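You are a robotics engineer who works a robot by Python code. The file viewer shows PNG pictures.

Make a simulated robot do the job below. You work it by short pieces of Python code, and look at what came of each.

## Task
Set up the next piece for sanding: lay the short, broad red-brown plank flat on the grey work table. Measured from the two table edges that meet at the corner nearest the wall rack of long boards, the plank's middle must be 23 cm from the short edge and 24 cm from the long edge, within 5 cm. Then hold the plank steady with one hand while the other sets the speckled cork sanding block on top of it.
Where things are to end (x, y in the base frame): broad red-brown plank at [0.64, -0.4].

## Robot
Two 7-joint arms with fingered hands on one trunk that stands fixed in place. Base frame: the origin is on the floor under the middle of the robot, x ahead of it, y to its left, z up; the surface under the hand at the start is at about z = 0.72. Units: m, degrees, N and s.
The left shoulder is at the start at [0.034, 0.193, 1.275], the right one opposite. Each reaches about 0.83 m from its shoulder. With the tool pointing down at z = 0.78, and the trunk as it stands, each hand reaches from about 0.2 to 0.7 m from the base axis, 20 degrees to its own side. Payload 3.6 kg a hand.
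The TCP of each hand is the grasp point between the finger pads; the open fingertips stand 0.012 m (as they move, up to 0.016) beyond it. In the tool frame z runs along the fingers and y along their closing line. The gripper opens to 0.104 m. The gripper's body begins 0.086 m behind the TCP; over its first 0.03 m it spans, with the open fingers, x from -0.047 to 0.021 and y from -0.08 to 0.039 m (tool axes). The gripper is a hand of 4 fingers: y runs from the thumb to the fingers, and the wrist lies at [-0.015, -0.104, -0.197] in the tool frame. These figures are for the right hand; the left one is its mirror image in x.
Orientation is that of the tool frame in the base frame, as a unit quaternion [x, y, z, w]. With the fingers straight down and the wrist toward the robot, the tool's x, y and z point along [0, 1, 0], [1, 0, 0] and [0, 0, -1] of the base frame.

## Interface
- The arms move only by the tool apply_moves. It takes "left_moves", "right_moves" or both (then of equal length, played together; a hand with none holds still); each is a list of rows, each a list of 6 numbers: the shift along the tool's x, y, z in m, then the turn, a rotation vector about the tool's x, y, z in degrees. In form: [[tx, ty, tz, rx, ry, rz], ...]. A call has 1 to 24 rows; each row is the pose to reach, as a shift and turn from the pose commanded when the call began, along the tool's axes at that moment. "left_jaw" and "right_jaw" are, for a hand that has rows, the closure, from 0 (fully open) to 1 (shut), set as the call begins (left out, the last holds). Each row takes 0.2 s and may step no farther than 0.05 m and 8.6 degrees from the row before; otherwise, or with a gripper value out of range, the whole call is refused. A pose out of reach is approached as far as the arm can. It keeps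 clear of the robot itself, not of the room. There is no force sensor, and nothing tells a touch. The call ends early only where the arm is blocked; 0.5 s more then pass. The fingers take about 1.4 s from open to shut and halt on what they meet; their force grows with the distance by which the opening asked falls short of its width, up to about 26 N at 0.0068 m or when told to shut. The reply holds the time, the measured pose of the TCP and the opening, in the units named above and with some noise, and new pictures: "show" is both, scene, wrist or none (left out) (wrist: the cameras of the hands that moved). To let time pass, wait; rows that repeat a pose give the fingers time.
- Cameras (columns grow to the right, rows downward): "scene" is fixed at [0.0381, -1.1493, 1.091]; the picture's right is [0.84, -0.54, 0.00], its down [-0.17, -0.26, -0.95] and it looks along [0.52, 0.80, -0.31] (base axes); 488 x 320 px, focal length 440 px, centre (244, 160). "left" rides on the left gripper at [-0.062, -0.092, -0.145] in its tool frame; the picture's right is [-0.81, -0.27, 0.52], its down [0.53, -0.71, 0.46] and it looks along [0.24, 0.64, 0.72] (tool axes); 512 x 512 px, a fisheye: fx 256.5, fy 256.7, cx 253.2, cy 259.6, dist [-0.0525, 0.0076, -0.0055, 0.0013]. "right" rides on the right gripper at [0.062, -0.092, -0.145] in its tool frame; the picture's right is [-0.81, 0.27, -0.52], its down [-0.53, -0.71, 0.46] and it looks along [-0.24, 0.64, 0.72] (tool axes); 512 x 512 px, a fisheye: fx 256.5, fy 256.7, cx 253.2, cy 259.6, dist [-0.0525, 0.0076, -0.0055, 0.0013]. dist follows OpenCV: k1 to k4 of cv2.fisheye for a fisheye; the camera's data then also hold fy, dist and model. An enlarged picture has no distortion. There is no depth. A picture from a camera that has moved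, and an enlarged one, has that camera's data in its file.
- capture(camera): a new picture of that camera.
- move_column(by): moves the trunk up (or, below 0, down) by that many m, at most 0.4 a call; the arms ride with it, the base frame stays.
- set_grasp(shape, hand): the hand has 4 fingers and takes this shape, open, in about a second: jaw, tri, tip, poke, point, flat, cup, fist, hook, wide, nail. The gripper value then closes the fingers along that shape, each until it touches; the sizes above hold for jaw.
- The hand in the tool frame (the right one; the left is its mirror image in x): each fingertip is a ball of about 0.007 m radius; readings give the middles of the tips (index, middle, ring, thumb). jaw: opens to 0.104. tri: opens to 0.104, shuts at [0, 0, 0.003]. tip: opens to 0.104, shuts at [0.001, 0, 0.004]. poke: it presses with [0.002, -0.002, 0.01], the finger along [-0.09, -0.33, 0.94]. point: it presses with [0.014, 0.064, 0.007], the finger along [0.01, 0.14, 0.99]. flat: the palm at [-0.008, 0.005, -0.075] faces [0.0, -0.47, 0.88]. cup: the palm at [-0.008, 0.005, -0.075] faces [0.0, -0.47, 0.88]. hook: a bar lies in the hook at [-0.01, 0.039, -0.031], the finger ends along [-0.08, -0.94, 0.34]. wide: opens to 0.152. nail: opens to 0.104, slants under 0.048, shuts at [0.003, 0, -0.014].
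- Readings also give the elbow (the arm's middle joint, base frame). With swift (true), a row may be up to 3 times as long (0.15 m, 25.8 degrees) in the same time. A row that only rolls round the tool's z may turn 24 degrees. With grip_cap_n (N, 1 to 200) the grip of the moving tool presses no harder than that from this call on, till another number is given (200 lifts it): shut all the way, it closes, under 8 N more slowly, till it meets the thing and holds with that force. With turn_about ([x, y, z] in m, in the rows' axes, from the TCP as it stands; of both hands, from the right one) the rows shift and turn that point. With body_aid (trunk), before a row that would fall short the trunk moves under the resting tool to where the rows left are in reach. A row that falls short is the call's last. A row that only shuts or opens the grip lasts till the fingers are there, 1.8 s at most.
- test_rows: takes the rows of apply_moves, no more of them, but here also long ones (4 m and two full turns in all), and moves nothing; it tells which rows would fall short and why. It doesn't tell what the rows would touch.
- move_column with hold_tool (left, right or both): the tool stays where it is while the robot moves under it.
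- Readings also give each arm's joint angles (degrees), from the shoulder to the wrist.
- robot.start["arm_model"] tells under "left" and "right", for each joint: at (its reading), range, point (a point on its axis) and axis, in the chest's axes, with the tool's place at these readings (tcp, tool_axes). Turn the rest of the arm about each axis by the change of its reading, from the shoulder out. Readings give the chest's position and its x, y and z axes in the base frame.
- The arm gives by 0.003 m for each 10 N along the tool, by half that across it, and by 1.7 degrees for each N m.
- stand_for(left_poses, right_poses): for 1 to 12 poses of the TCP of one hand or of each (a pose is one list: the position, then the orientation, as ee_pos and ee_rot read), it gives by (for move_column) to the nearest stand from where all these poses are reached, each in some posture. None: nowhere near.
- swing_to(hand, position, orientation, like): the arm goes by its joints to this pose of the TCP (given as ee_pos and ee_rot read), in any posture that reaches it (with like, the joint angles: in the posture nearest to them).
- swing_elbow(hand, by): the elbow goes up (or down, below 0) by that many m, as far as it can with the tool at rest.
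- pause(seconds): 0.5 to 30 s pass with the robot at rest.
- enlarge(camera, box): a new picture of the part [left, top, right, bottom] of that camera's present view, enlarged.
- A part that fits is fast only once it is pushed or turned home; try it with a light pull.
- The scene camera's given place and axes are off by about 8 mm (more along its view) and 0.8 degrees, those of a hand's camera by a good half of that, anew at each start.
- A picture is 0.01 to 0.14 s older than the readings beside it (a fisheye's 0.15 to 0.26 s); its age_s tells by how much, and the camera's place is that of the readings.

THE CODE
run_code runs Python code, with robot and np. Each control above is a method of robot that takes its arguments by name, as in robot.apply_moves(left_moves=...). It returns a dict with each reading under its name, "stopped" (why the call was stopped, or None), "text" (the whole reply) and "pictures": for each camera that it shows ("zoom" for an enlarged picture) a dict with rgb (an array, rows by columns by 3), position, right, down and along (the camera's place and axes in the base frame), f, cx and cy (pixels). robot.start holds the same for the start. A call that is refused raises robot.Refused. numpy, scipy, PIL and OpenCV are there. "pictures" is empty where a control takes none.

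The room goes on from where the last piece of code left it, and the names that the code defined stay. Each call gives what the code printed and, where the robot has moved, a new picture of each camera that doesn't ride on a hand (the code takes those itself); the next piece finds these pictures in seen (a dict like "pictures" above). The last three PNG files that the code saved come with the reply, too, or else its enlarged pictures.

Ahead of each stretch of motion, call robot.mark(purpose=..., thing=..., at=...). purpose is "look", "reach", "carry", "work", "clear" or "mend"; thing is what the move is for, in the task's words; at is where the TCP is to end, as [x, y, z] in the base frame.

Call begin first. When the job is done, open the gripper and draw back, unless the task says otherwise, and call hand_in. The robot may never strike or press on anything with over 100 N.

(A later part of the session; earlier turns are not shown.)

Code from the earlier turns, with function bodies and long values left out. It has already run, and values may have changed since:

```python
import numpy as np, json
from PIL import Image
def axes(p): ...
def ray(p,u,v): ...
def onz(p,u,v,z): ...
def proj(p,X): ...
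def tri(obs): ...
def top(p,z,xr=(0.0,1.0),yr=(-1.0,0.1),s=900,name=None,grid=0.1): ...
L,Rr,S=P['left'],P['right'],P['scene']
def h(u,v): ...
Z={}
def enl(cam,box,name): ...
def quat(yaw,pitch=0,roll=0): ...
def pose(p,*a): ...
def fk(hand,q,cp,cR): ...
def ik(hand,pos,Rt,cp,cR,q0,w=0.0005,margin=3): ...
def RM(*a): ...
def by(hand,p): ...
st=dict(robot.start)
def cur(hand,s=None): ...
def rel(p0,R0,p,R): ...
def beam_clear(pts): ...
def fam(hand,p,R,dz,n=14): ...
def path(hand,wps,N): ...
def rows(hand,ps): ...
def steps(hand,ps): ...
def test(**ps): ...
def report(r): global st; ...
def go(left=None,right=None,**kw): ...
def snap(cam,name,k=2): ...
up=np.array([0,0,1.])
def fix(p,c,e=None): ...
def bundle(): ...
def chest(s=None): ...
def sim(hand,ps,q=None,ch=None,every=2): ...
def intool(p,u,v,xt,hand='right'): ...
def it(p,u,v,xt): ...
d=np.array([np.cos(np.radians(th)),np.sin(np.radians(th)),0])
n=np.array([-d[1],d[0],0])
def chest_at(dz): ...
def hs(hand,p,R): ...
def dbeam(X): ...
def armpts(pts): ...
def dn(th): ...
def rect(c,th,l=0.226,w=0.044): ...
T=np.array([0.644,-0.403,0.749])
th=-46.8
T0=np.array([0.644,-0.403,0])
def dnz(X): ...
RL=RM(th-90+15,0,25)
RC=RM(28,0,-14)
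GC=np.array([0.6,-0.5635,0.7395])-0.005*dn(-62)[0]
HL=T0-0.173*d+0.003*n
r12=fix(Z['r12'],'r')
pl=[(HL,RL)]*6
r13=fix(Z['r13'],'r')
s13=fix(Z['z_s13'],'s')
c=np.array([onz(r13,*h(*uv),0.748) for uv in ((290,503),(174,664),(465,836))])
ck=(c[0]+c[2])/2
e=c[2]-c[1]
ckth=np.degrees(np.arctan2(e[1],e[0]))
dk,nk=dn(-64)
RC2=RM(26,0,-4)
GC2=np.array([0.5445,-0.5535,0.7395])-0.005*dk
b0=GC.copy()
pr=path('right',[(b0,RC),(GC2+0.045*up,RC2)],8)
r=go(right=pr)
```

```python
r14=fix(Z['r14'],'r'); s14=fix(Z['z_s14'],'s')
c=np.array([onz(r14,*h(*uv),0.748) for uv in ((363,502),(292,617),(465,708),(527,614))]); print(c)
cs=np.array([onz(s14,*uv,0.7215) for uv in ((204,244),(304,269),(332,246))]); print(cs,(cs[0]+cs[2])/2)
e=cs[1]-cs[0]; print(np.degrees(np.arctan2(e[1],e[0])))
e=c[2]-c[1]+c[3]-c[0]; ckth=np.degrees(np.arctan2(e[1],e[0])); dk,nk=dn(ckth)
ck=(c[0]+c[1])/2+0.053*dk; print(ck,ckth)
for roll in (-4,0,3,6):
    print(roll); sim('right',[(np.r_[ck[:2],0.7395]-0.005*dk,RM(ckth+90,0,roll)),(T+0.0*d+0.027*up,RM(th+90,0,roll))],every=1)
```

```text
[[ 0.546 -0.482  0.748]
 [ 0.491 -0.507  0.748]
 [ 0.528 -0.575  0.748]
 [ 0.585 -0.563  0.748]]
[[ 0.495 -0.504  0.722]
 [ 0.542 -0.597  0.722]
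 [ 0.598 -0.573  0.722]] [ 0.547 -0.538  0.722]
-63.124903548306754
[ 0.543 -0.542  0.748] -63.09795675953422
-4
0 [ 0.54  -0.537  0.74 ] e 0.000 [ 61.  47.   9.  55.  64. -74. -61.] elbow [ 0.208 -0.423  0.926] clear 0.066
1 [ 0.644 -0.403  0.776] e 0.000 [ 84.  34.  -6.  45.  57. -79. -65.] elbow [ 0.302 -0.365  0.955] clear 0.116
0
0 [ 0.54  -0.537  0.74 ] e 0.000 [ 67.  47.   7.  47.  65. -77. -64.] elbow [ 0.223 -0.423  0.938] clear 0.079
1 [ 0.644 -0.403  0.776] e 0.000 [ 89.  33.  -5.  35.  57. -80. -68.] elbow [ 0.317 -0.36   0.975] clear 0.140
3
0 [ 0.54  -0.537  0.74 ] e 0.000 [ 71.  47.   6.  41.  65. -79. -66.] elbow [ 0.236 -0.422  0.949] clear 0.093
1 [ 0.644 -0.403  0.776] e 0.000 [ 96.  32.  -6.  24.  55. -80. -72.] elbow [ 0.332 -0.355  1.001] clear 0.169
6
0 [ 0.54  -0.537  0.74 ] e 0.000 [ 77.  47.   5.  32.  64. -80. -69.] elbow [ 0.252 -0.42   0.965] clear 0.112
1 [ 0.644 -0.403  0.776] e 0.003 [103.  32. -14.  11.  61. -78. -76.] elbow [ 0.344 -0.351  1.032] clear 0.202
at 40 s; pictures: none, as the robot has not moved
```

```python
RC3=RM(27,0,2); GC3=np.array([0.544,-0.540,0.739])-0.005*dk
robot.mark(purpose='reach',thing='speckled cork sanding block',at=[float(x) for x in GC3])
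pr=path('right',[(GC3+0.028*up,RC3),(GC3,RC3)],7)
r=go(right=pr); print(r['right_fingertips'])
enl('scene',[160,110,400,230],'z_s15a')
if r['stopped'] is None and np.linalg.norm(cur('right')[0]-GC3)<0.005:
    r=go(right=[(GC3,RC3)],right_jaw=1.0); print(r['left_fingertips'],r['right_fingertips'])
snap('right','r15'); enl('scene',[160,110,400,230],'z_s15')
```

```text
stopped: None t 41.9
left [ 0.527 -0.276  0.75 ] err [-0.    -0.001  0.005] rot err [-0.1 -0.3 -1. ] w 0.0891 elbow [0.3495, 0.0763, 0.9808] q [98.2, -16.9, -79.5, 40.6, 93.4, -50.5, -87.8]
right [ 0.542 -0.535  0.741] err [0.    0.    0.002] rot err [-0.1 -0.2  0.2] w 0.0861 elbow [0.2347, -0.4249, 0.9475] q [70.0, 46.7, 6.2, 43.1, 64.9, -78.0, -65.0]
chest [0.0651, 0.0003, 1.1076] [0.8407, 0.0, -0.5415] [-0.328, 0.208]
[[0.0053, 0.0496, 0.0047], [-0.0101, 0.0503, 0.0045], [-0.0275, 0.0513, -0.0006], [0.0001, -0.0518, 0.0032]]
z_s15a (320, 488, 3) {'position': array([ 0.038, -1.149,  1.091]), 'right': array([ 0.84 , -0.542,  0.   ]), 'down': array([-0.168, -0.26 , -0.951]), 'along': array([ 0.516,  0.799, -0.309]), 'f': 893.8, 'cx': 170.8, 'cy': 139.7, 'age_s': 0.033}
stopped: None t 43.4
left [ 0.527 -0.276  0.75 ] err [-0.    -0.001  0.005] rot err [-0.1 -0.3 -1. ] w 0.0891 elbow [0.3495, 0.0763, 0.9808] q [98.2, -16.9, -79.5, 40.6, 93.4, -50.5, -87.8]
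right [ 0.542 -0.535  0.741] err [0.    0.    0.002] rot err [-0.2 -0.   0.2] w 0.0596 elbow [0.2347, -0.4249, 0.9475] q [70.0, 46.7, 6.2, 43.1, 64.9, -78.0, -65.0]
chest [0.0652, 0.0003, 1.1076] [0.8407, 0.0, -0.5415] [-0.328, 0.208]
[[-0.0053, 0.048, 0.0043], [0.011, 0.0524, 0.0042], [0.0275, 0.0551, 0.001], [0.0003, -0.0552, 0.0035]] [[0.0068, 0.0343, 0.0038], [-0.0109, 0.0341, 0.0038], [-0.0272, 0.0323, 0.0002], [0.0013, -0.041, 0.003]]
z_s15 (320, 488, 3) {'position': array([ 0.038, -1.149,  1.091]), 'right': array([ 0.84 , -0.542,  0.   ]), 'down': array([-0.168, -0.26 , -0.951]), 'along': array([ 0.516,  0.799, -0.309]), 'f': 893.8, 'cx': 170.8, 'cy': 139.7, 'age_s': 0.033}
at 43 s; pictures: scene, z_s15a.png, r15.png, z_s15.png
```

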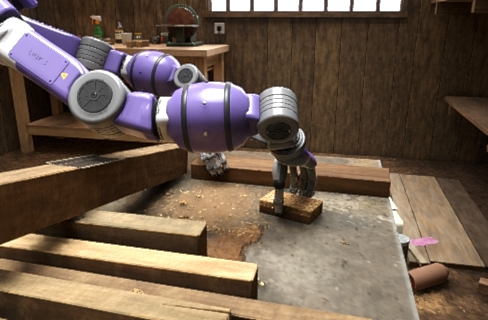

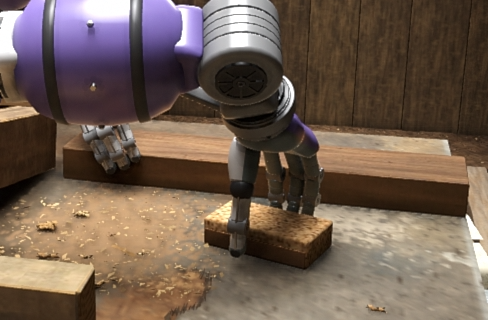

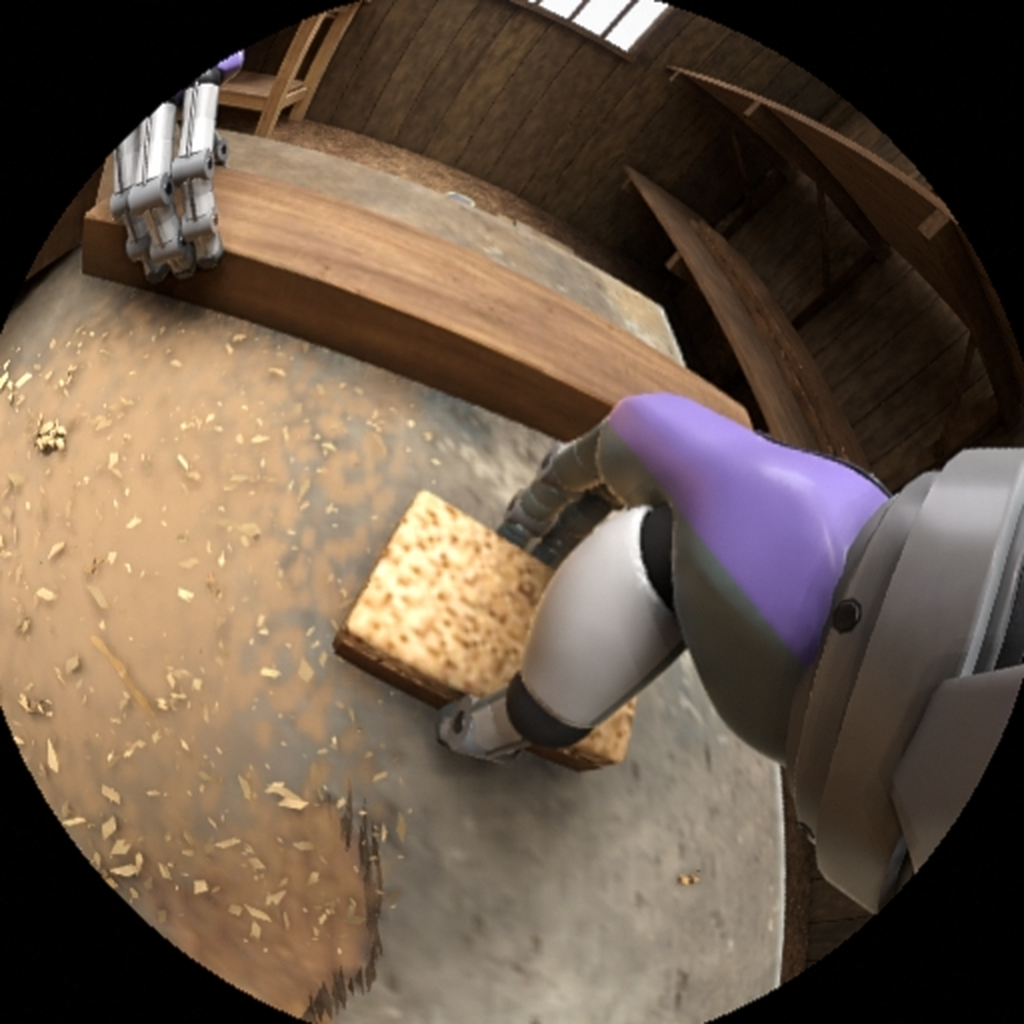

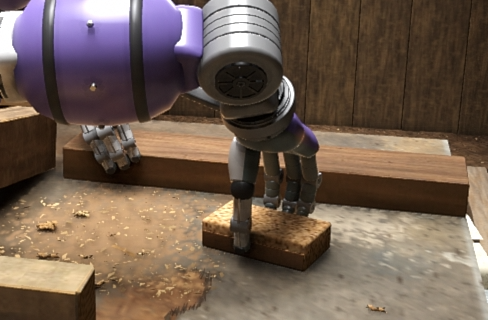

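```python
RP=RM(th+90,0,2); GP=T0-0.007*d+0.0045*n; GP[2]=0.7745
robot.mark(purpose='carry',thing='speckled cork sanding block',at=[float(x) for x in GP])
c0=GC3+(GP-GC3)*0.08; c0[2]=0.785
c1=GC3+(GP-GC3)*0.5; c1[2]=0.812
c2=GP.copy(); c2[2]=0.797
pr=path('right',[(c0,RM(28,0,2)),(c1,RM(36,0,2)),(c2,RP),(GP,RP)],18)
test(right=pr); sim('right',pr,every=4)
X,r1_=hs('left',HL,RL); gaps=[]
for b,Rb in pr:
    Y,r2_=hs('right',b,Rb); gaps.append((np.linalg.norm(X[:,None]-Y,axis=2)-r1_[:,None]-r2_).min())
print('hands gap',min(gaps))
t=robot.test_rows(right_moves=rows('right',pr))['text']
if t.startswith('every row') and min(gaps)>0.04:
    r=go(right=pr); print(r['left_fingertips'],r['right_fingertips'])
    snap('right','r16'); snap('left','l16'); enl('scene',[160,100,400,220],'z_s16')
```

```text
right max step (np.float64(0.021), np.float64(1.7))
every row is in reach
right fingertips at the last pose, as now bent (base frame): [[0.663, -0.367, 0.772], [0.675, -0.38, 0.771], [0.684, -0.393, 0.775], [0.612, -0.422, 0.773]]
0 [ 0.542 -0.535  0.747] e 0.000 [ 70.  47.   6.  44.  65. -79. -64.] elbow [ 0.232 -0.423  0.947] clear 0.089
4 [ 0.552 -0.522  0.788] e 0.000 [ 72.  48.   5.  50.  65. -83. -59.] elbow [ 0.235 -0.426  0.954] clear 0.097
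8 [ 0.588 -0.471  0.812] e 0.000 [ 80.  44.  -0.  50.  62. -87. -58.] elbow [ 0.267 -0.408  0.963] clear 0.114
12 [ 0.632 -0.41   0.806] e 0.000 [ 87.  36.  -6.  44.  59. -85. -60.] elbow [ 0.305 -0.374  0.973] clear 0.134
16 [ 0.642 -0.395  0.783] e 0.000 [ 90.  33.  -8.  36.  58. -82. -66.] elbow [ 0.319 -0.36   0.979] clear 0.144
17 [ 0.642 -0.395  0.774] e 0.000 [ 90.  33.  -8.  34.  58. -81. -67.] elbow [ 0.32  -0.359  0.978] clear 0.144
hands gap 0.10905960024991795
stopped: None t 47.4
left [ 0.526 -0.276  0.749] err [-0.001 -0.001  0.004] rot err [ 0.1 -0.2 -1. ] w 0.0972 elbow [0.3487, 0.0751, 0.9825] q [98.3, -17.1, -79.5, 40.2, 93.5, -50.6, -87.9]
right [ 0.644 -0.395  0.78 ] err [ 0.002 -0.     0.005] rot err [ 0.  -0.3  0. ] w 0.0552 elbow [0.3186, -0.363, 0.9784] q [90.5, 32.9, -7.4, 33.9, 58.2, -80.7, -67.1]
chest [0.0639, -0.0006, 1.1064] [0.8411, -0.0002, -0.5409] [-0.328, 0.208]
[[-0.0053, 0.048, 0.0043], [0.0113, 0.0526, 0.0051], [0.0275, 0.0551, 0.001], [0.0009, -0.0571, 0.0017]] [[0.0069, 0.0336, 0.0046], [-0.0107, 0.0325, 0.0032], [-0.0262, 0.0327, 0.0], [-0.0002, -0.0391, 0.0029]]
z_s16 (320, 488, 3) {'position': array([ 0.038, -1.149,  1.091]), 'right': array([ 0.84 , -0.542,  0.   ]), 'down': array([-0.168, -0.26 , -0.951]), 'along': array([ 0.516,  0.799, -0.309]), 'f': 893.8, 'cx': 170.8, 'cy': 160.0, 'age_s': 0.015}
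at 47 s; pictures: scene, r16.png, l16.png, z_s16.png
```

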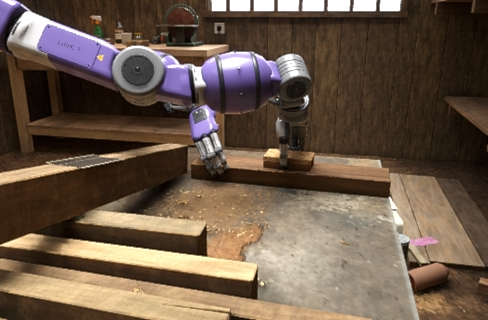

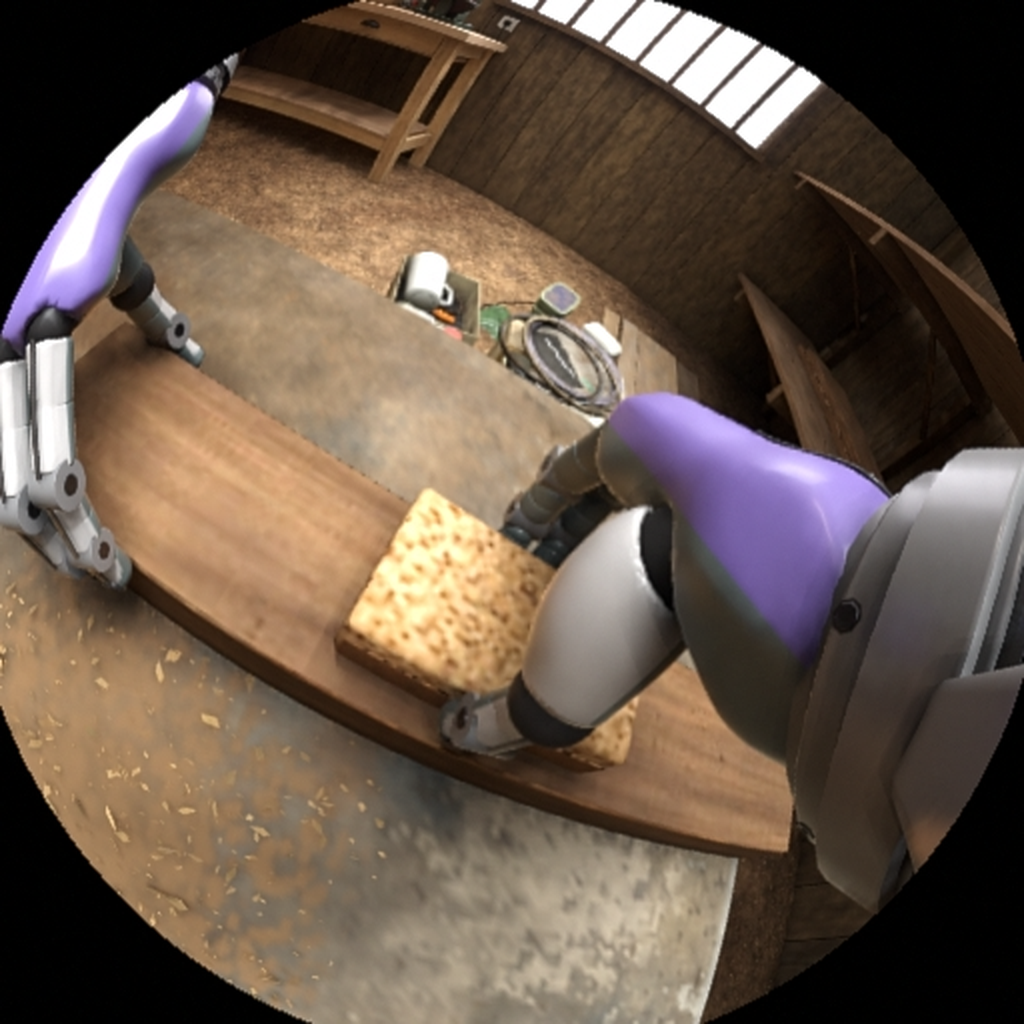

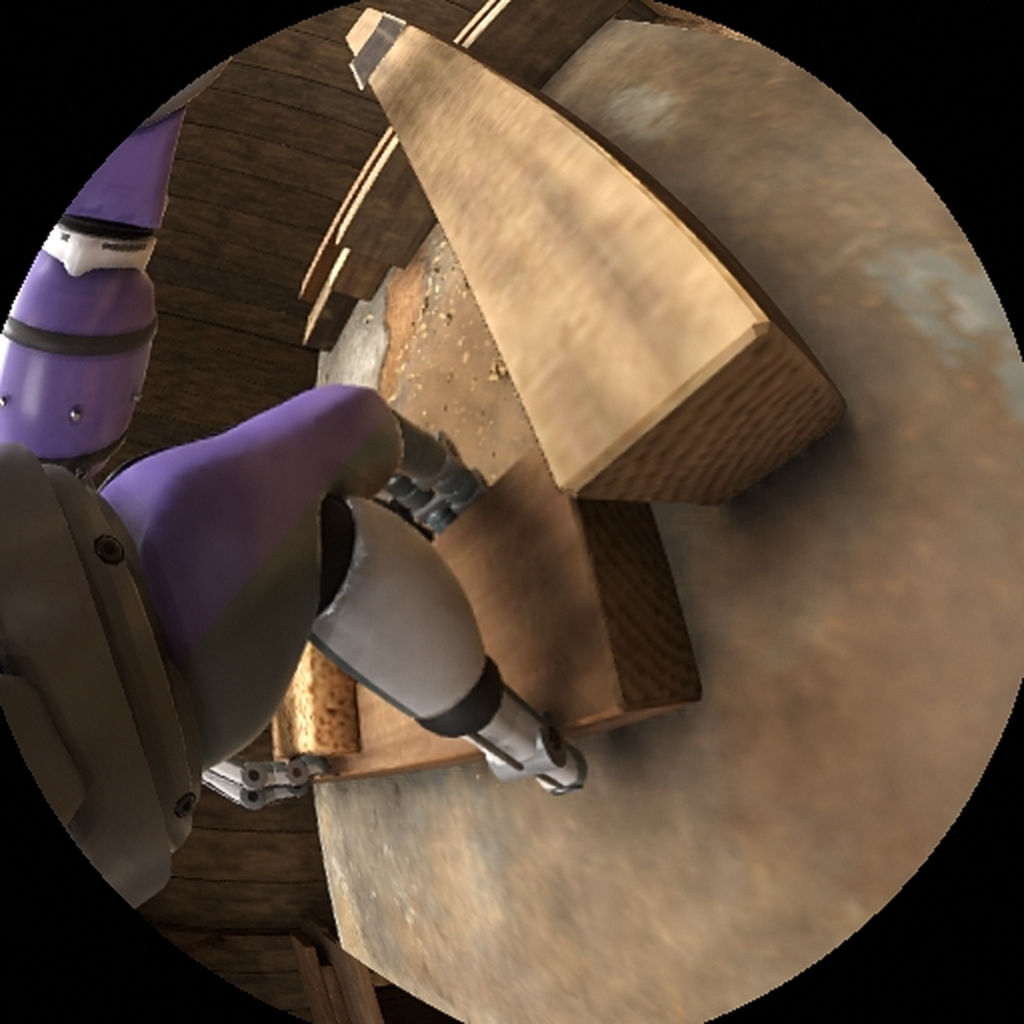

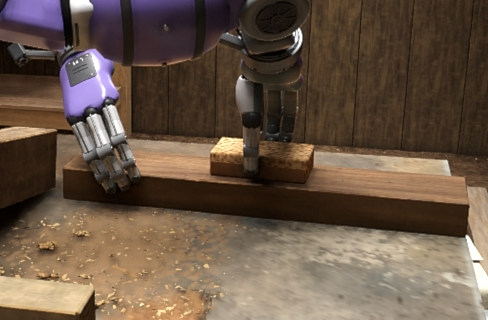

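```python
UPR=GP+0.115*up-0.02*n
robot.mark(purpose='clear',thing='speckled cork sanding block',at=[float(x) for x in UPR])
r=go(right=[(GP,RP)],right_jaw=0.36); print(r['right_fingertips'])
if r['right_width']>0.085:
    pr=path('right',[(GP+0.045*up,RP),(UPR,RP)],8); test(right=pr)
    r=go(right=pr); print(r['left_fingertips'])
snap('right','r17'); enl('scene',[160,100,400,220],'z_s17')
```

```text
stopped: None t 49.0
left [ 0.526 -0.276  0.749] err [-0.001 -0.001  0.004] rot err [ 0.1 -0.2 -1. ] w 0.0972 elbow [0.3477, 0.0745, 0.9822] q [98.3, -17.0, -79.5, 40.5, 93.4, -50.6, -87.7]
right [ 0.642 -0.395  0.775] err [-0.    -0.001  0.001] rot err [-0.  -0.1 -0.1] w 0.0945 elbow [0.3233, -0.3598, 0.9789] q [90.3, 32.8, -7.5, 33.5, 58.2, -80.5, -67.4]
chest [0.0646, -0.0001, 1.1081] [0.8408, -0.0001, -0.5414] [-0.328, 0.208]
[[0.0068, 0.0543, 0.0038], [-0.0109, 0.0563, 0.0042], [-0.0278, 0.056, 0.0008], [0.0003, -0.056, 0.0019]]
right max step (np.float64(0.018), np.float64(0.0))
every row is in reach
right fingertips at the last pose, as now bent (base frame): [[0.663, -0.367, 0.887], [0.676, -0.378, 0.886], [0.687, -0.39, 0.889], [0.587, -0.447, 0.889]]
stopped: None t 51.0
left [ 0.526 -0.276  0.749] err [-0.001 -0.001  0.004] rot err [ 0.1 -0.2 -1. ] w 0.0972 elbow [0.3477, 0.0745, 0.9822] q [98.3, -17.0, -79.5, 40.5, 93.4, -50.7, -87.8]
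right [ 0.627 -0.409  0.892] err [-0.001 -0.001  0.002] rot err [-0.1 -0.2 -0.1] w 0.0945 elbow [0.3164, -0.3829, 1.0065] q [94.2, 38.0, -6.5, 48.4, 58.9, -94.9, -55.9]
chest [0.0645, -0.0001, 1.1081] [0.8408, -0.0001, -0.5414] [-0.328, 0.208]
[[-0.0053, 0.048, 0.0043], [0.0113, 0.0526, 0.0051], [0.0275, 0.0551, 0.001], [0.0009, -0.0571, 0.0017]]
z_s17 (320, 488, 3) {'position': array([ 0.038, -1.149,  1.091]), 'right': array([ 0.84 , -0.542,  0.   ]), 'down': array([-0.168, -0.26 , -0.951]), 'along': array([ 0.516,  0.799, -0.309]), 'f': 893.8, 'cx': 170.8, 'cy': 160.0, 'age_s': 0.014}
at 51 s; pictures: scene, r17.png, z_s17.png
```

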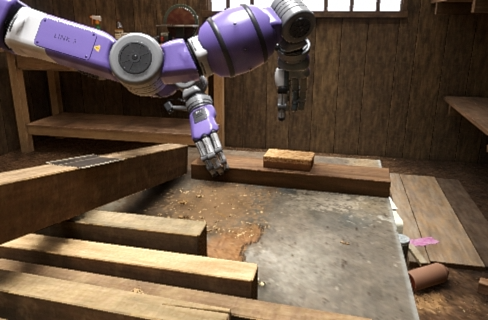

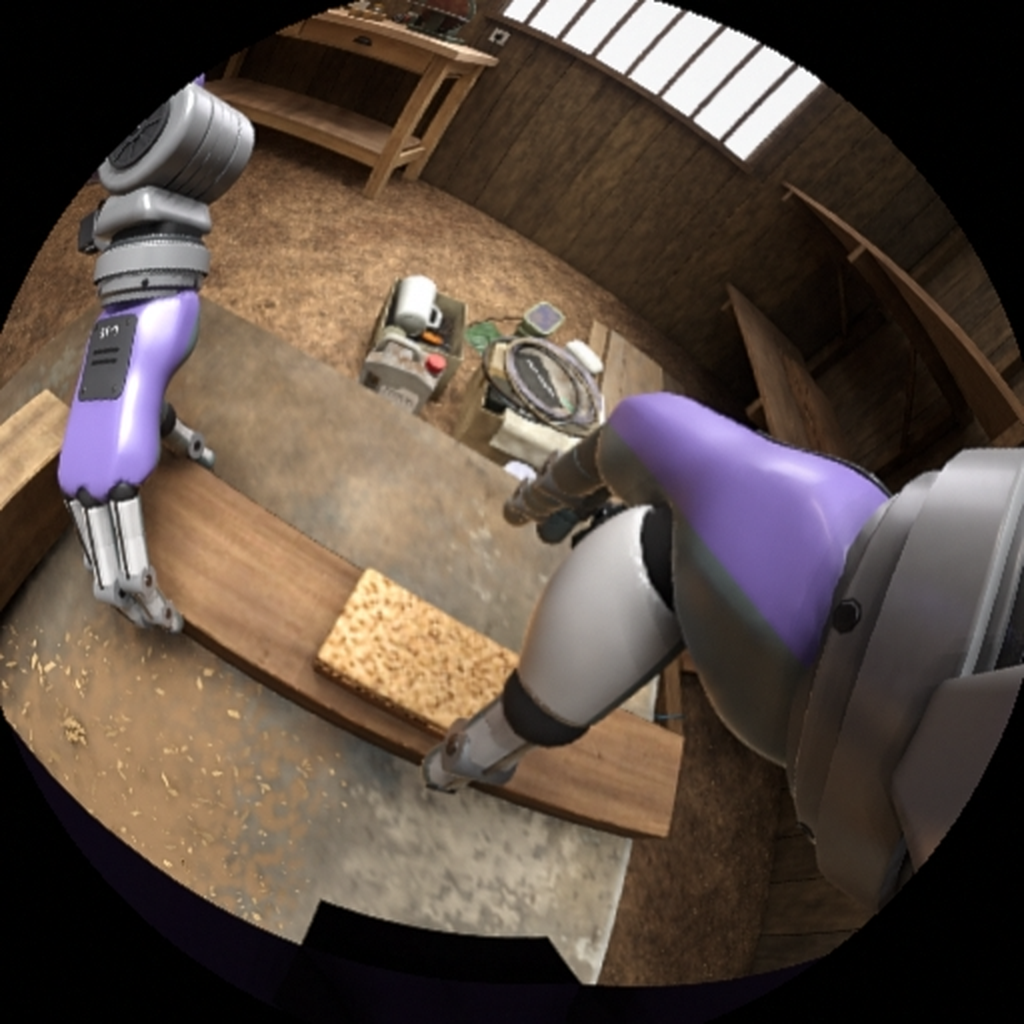

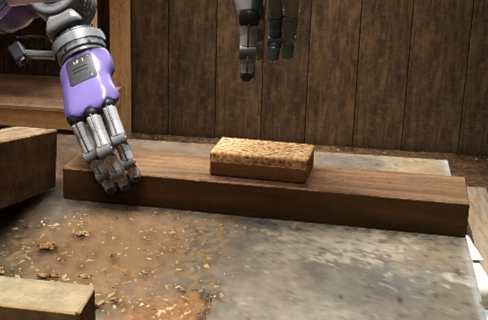

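```python
LE=np.array([0.51,-0.13,0.91])
robot.mark(purpose='clear',thing='broad red-brown plank',at=[float(x) for x in LE])
r=go(left=[(HL,RL)],left_jaw=0.17); print(r['left_fingertips'])
if r['left_width']>0.115:
    pl=path('left',[(HL+0.045*up-0.006*d,RL),(HL+0.09*up-0.02*d+0.03*n,RL),(LE,RL)],12); test(left=pl)
    r=go(left=pl)
snap('left','l18'); snap('right','r18'); enl('scene',[160,100,400,220],'z_s18')
```

```text
stopped: None t 52.6
left [ 0.529 -0.276  0.746] err [ 0.001 -0.001  0.001] rot err [-0.1 -0.2  0. ] w 0.1274 elbow [0.3489, 0.0797, 0.9809] q [98.0, -16.8, -79.6, 40.5, 93.2, -49.7, -87.1]
right [ 0.628 -0.408  0.891] err [0.    0.001 0.001] rot err [-0.1 -0.1 -0.1] w 0.0945 elbow [0.3164, -0.3829, 1.0065] q [94.2, 38.0, -6.5, 48.3, 58.9, -94.9, -56.0]
chest [0.0651, -0.0009, 1.1083] [0.8404, 0.0, -0.5419] [-0.328, 0.208]
[[-0.0061, 0.0695, -0.0036], [0.0109, 0.0696, -0.004], [0.0282, 0.0714, -0.007], [-0.0006, -0.0703, -0.0047]]
left max step (np.float64(0.026), np.float64(0.0))
every row is in reach
left fingertips at the last pose, as now bent (base frame): [[0.467, -0.185, 0.912], [0.48, -0.194, 0.918], [0.491, -0.202, 0.929], [0.545, -0.069, 0.915]]
stopped: None t 55.4
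left [ 0.512 -0.131  0.912] err [ 0.002 -0.001  0.002] rot err [-0.1 -0.1 -0.1] w 0.1274 elbow [0.3883, 0.2574, 1.0619] q [114.6, 17.1, -79.0, 89.5, 99.3, -57.8, -63.2]
right [ 0.628 -0.408  0.891] err [0.    0.001 0.001] rot err [-0.  -0.1 -0.1] w 0.0945 elbow [0.3164, -0.3829, 1.0065] q [94.2, 38.0, -6.5, 48.2, 58.9, -94.9, -56.0]
chest [0.0651, -0.0009, 1.1084] [0.8405, 0.0, -0.5418] [-0.328, 0.208]
z_s18 (320, 488, 3) {'position': array([ 0.038, -1.149,  1.091]), 'right': array([ 0.84 , -0.542,  0.   ]), 'down': array([-0.168, -0.26 , -0.951]), 'along': array([ 0.516,  0.799, -0.309]), 'f': 893.8, 'cx': 170.8, 'cy': 160.0, 'age_s': 0.047}
at 55 s; pictures: scene, l18.png, r18.png, z_s18.png
```

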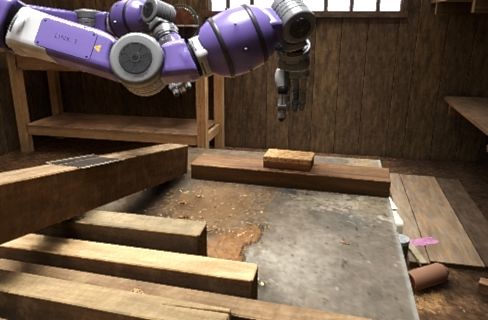

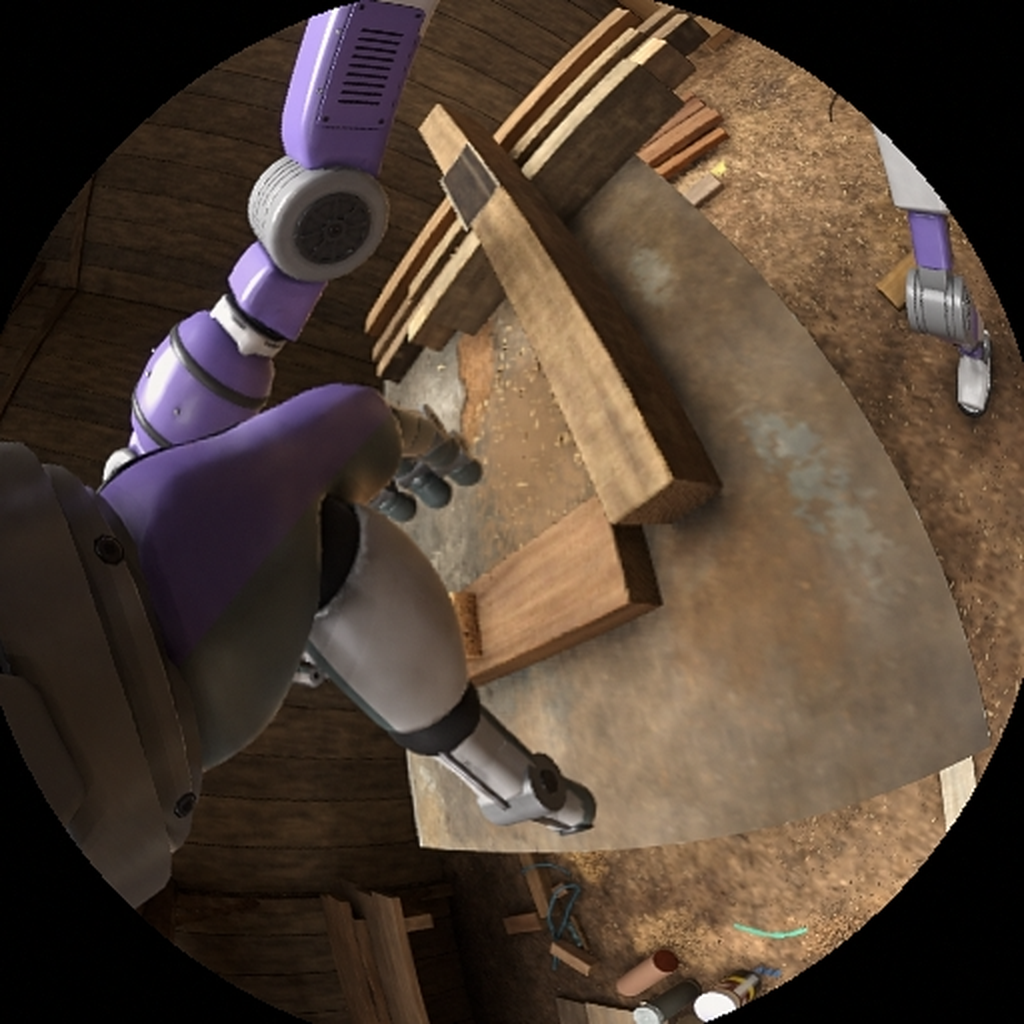

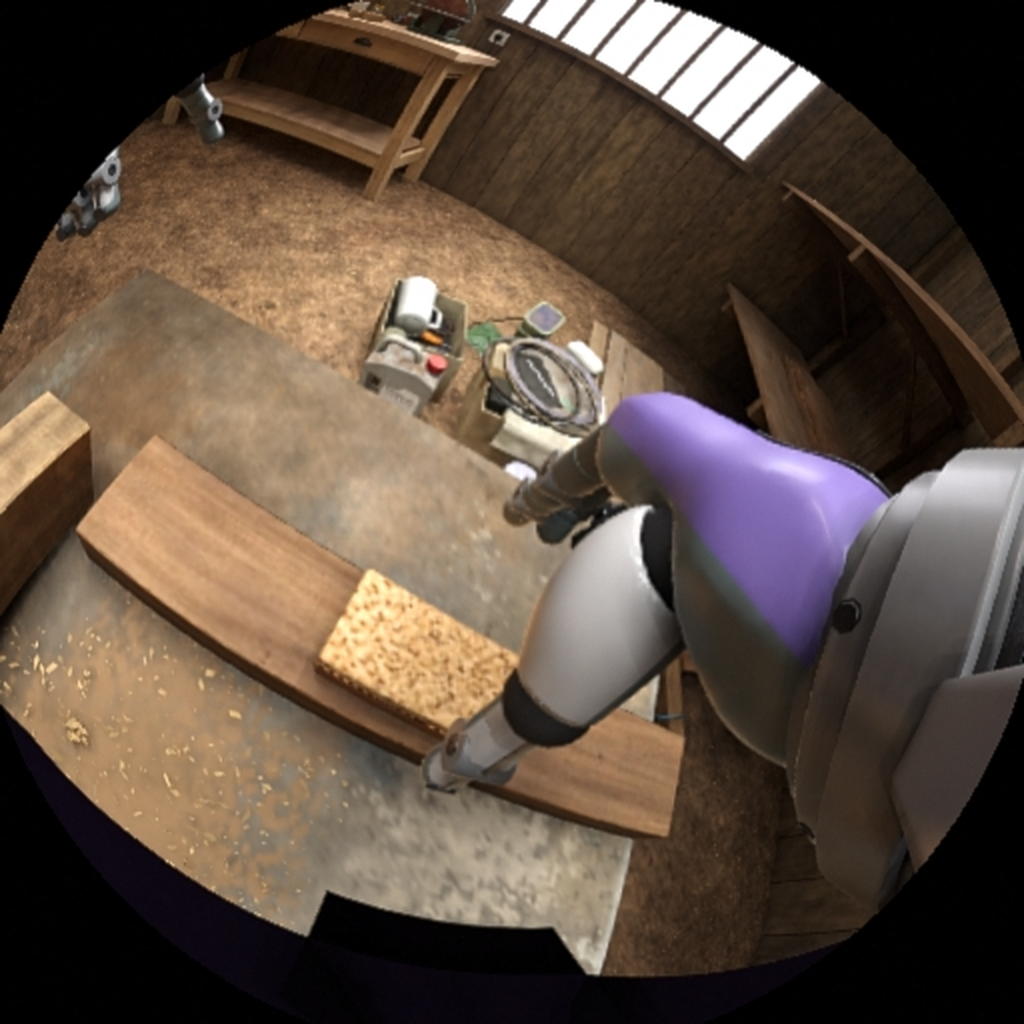

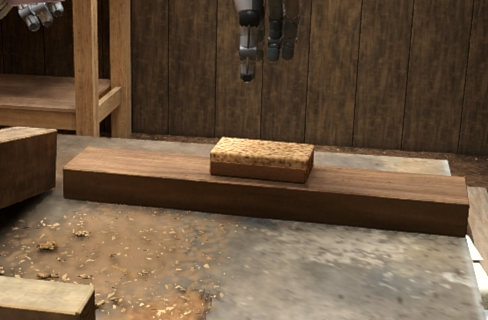

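```python
r18=fix(Z['r18'],'r'); l18=fix(Z['l18'],'l')
C=np.array([onz(r18,*h(*uv),0.757) for uv in ((155,435),(77,529),(667,836),(684,738))]); m=C.mean(0); print(C,m)
cf=onz(l18,*h(420,847),0.7215); cn=onz(l18,*h(988,748),0.7215)
es=(cn-cf)/np.linalg.norm(cn-cf); el=np.cross(up,es)
print('corner',cf,'from short edge %.3f, from long edge %.3f'%(abs((m-cf)@el),abs((m-cf)@es)))
s=robot.capture(camera='scene')['pictures']['scene']['rgb']
Image.fromarray(np.hstack([S['rgb'],s,np.clip(np.abs(s.astype(int)-S['rgb'])*3,0,255).astype(np.uint8)])).save('final.png')
```

```text
[[ 0.521 -0.209  0.757]
 [ 0.459 -0.268  0.757]
 [ 0.766 -0.599  0.757]
 [ 0.829 -0.541  0.757]] [ 0.644 -0.404  0.757]
corner [ 0.965 -0.4    0.722] from short edge 0.231, from long edge 0.223
at 55 s; pictures: final.png
```

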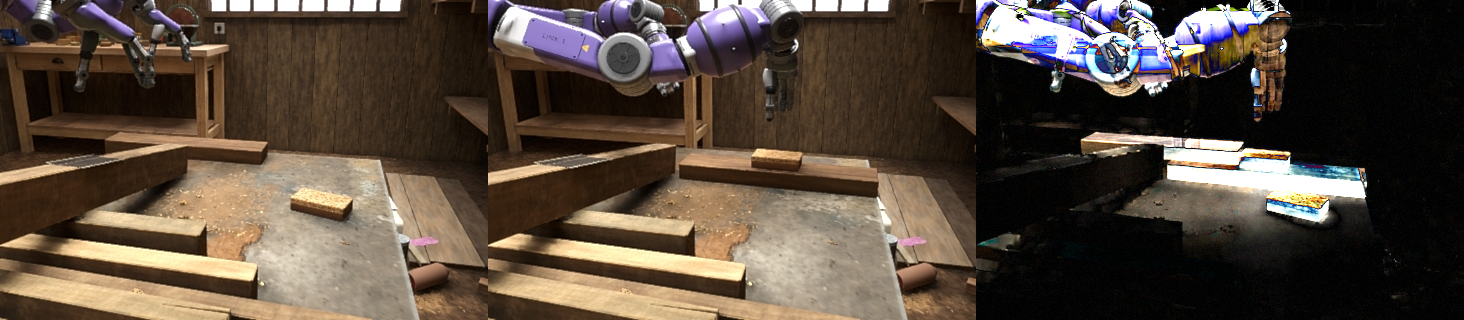

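Request:
hand_in()

```text
Handed in.
```

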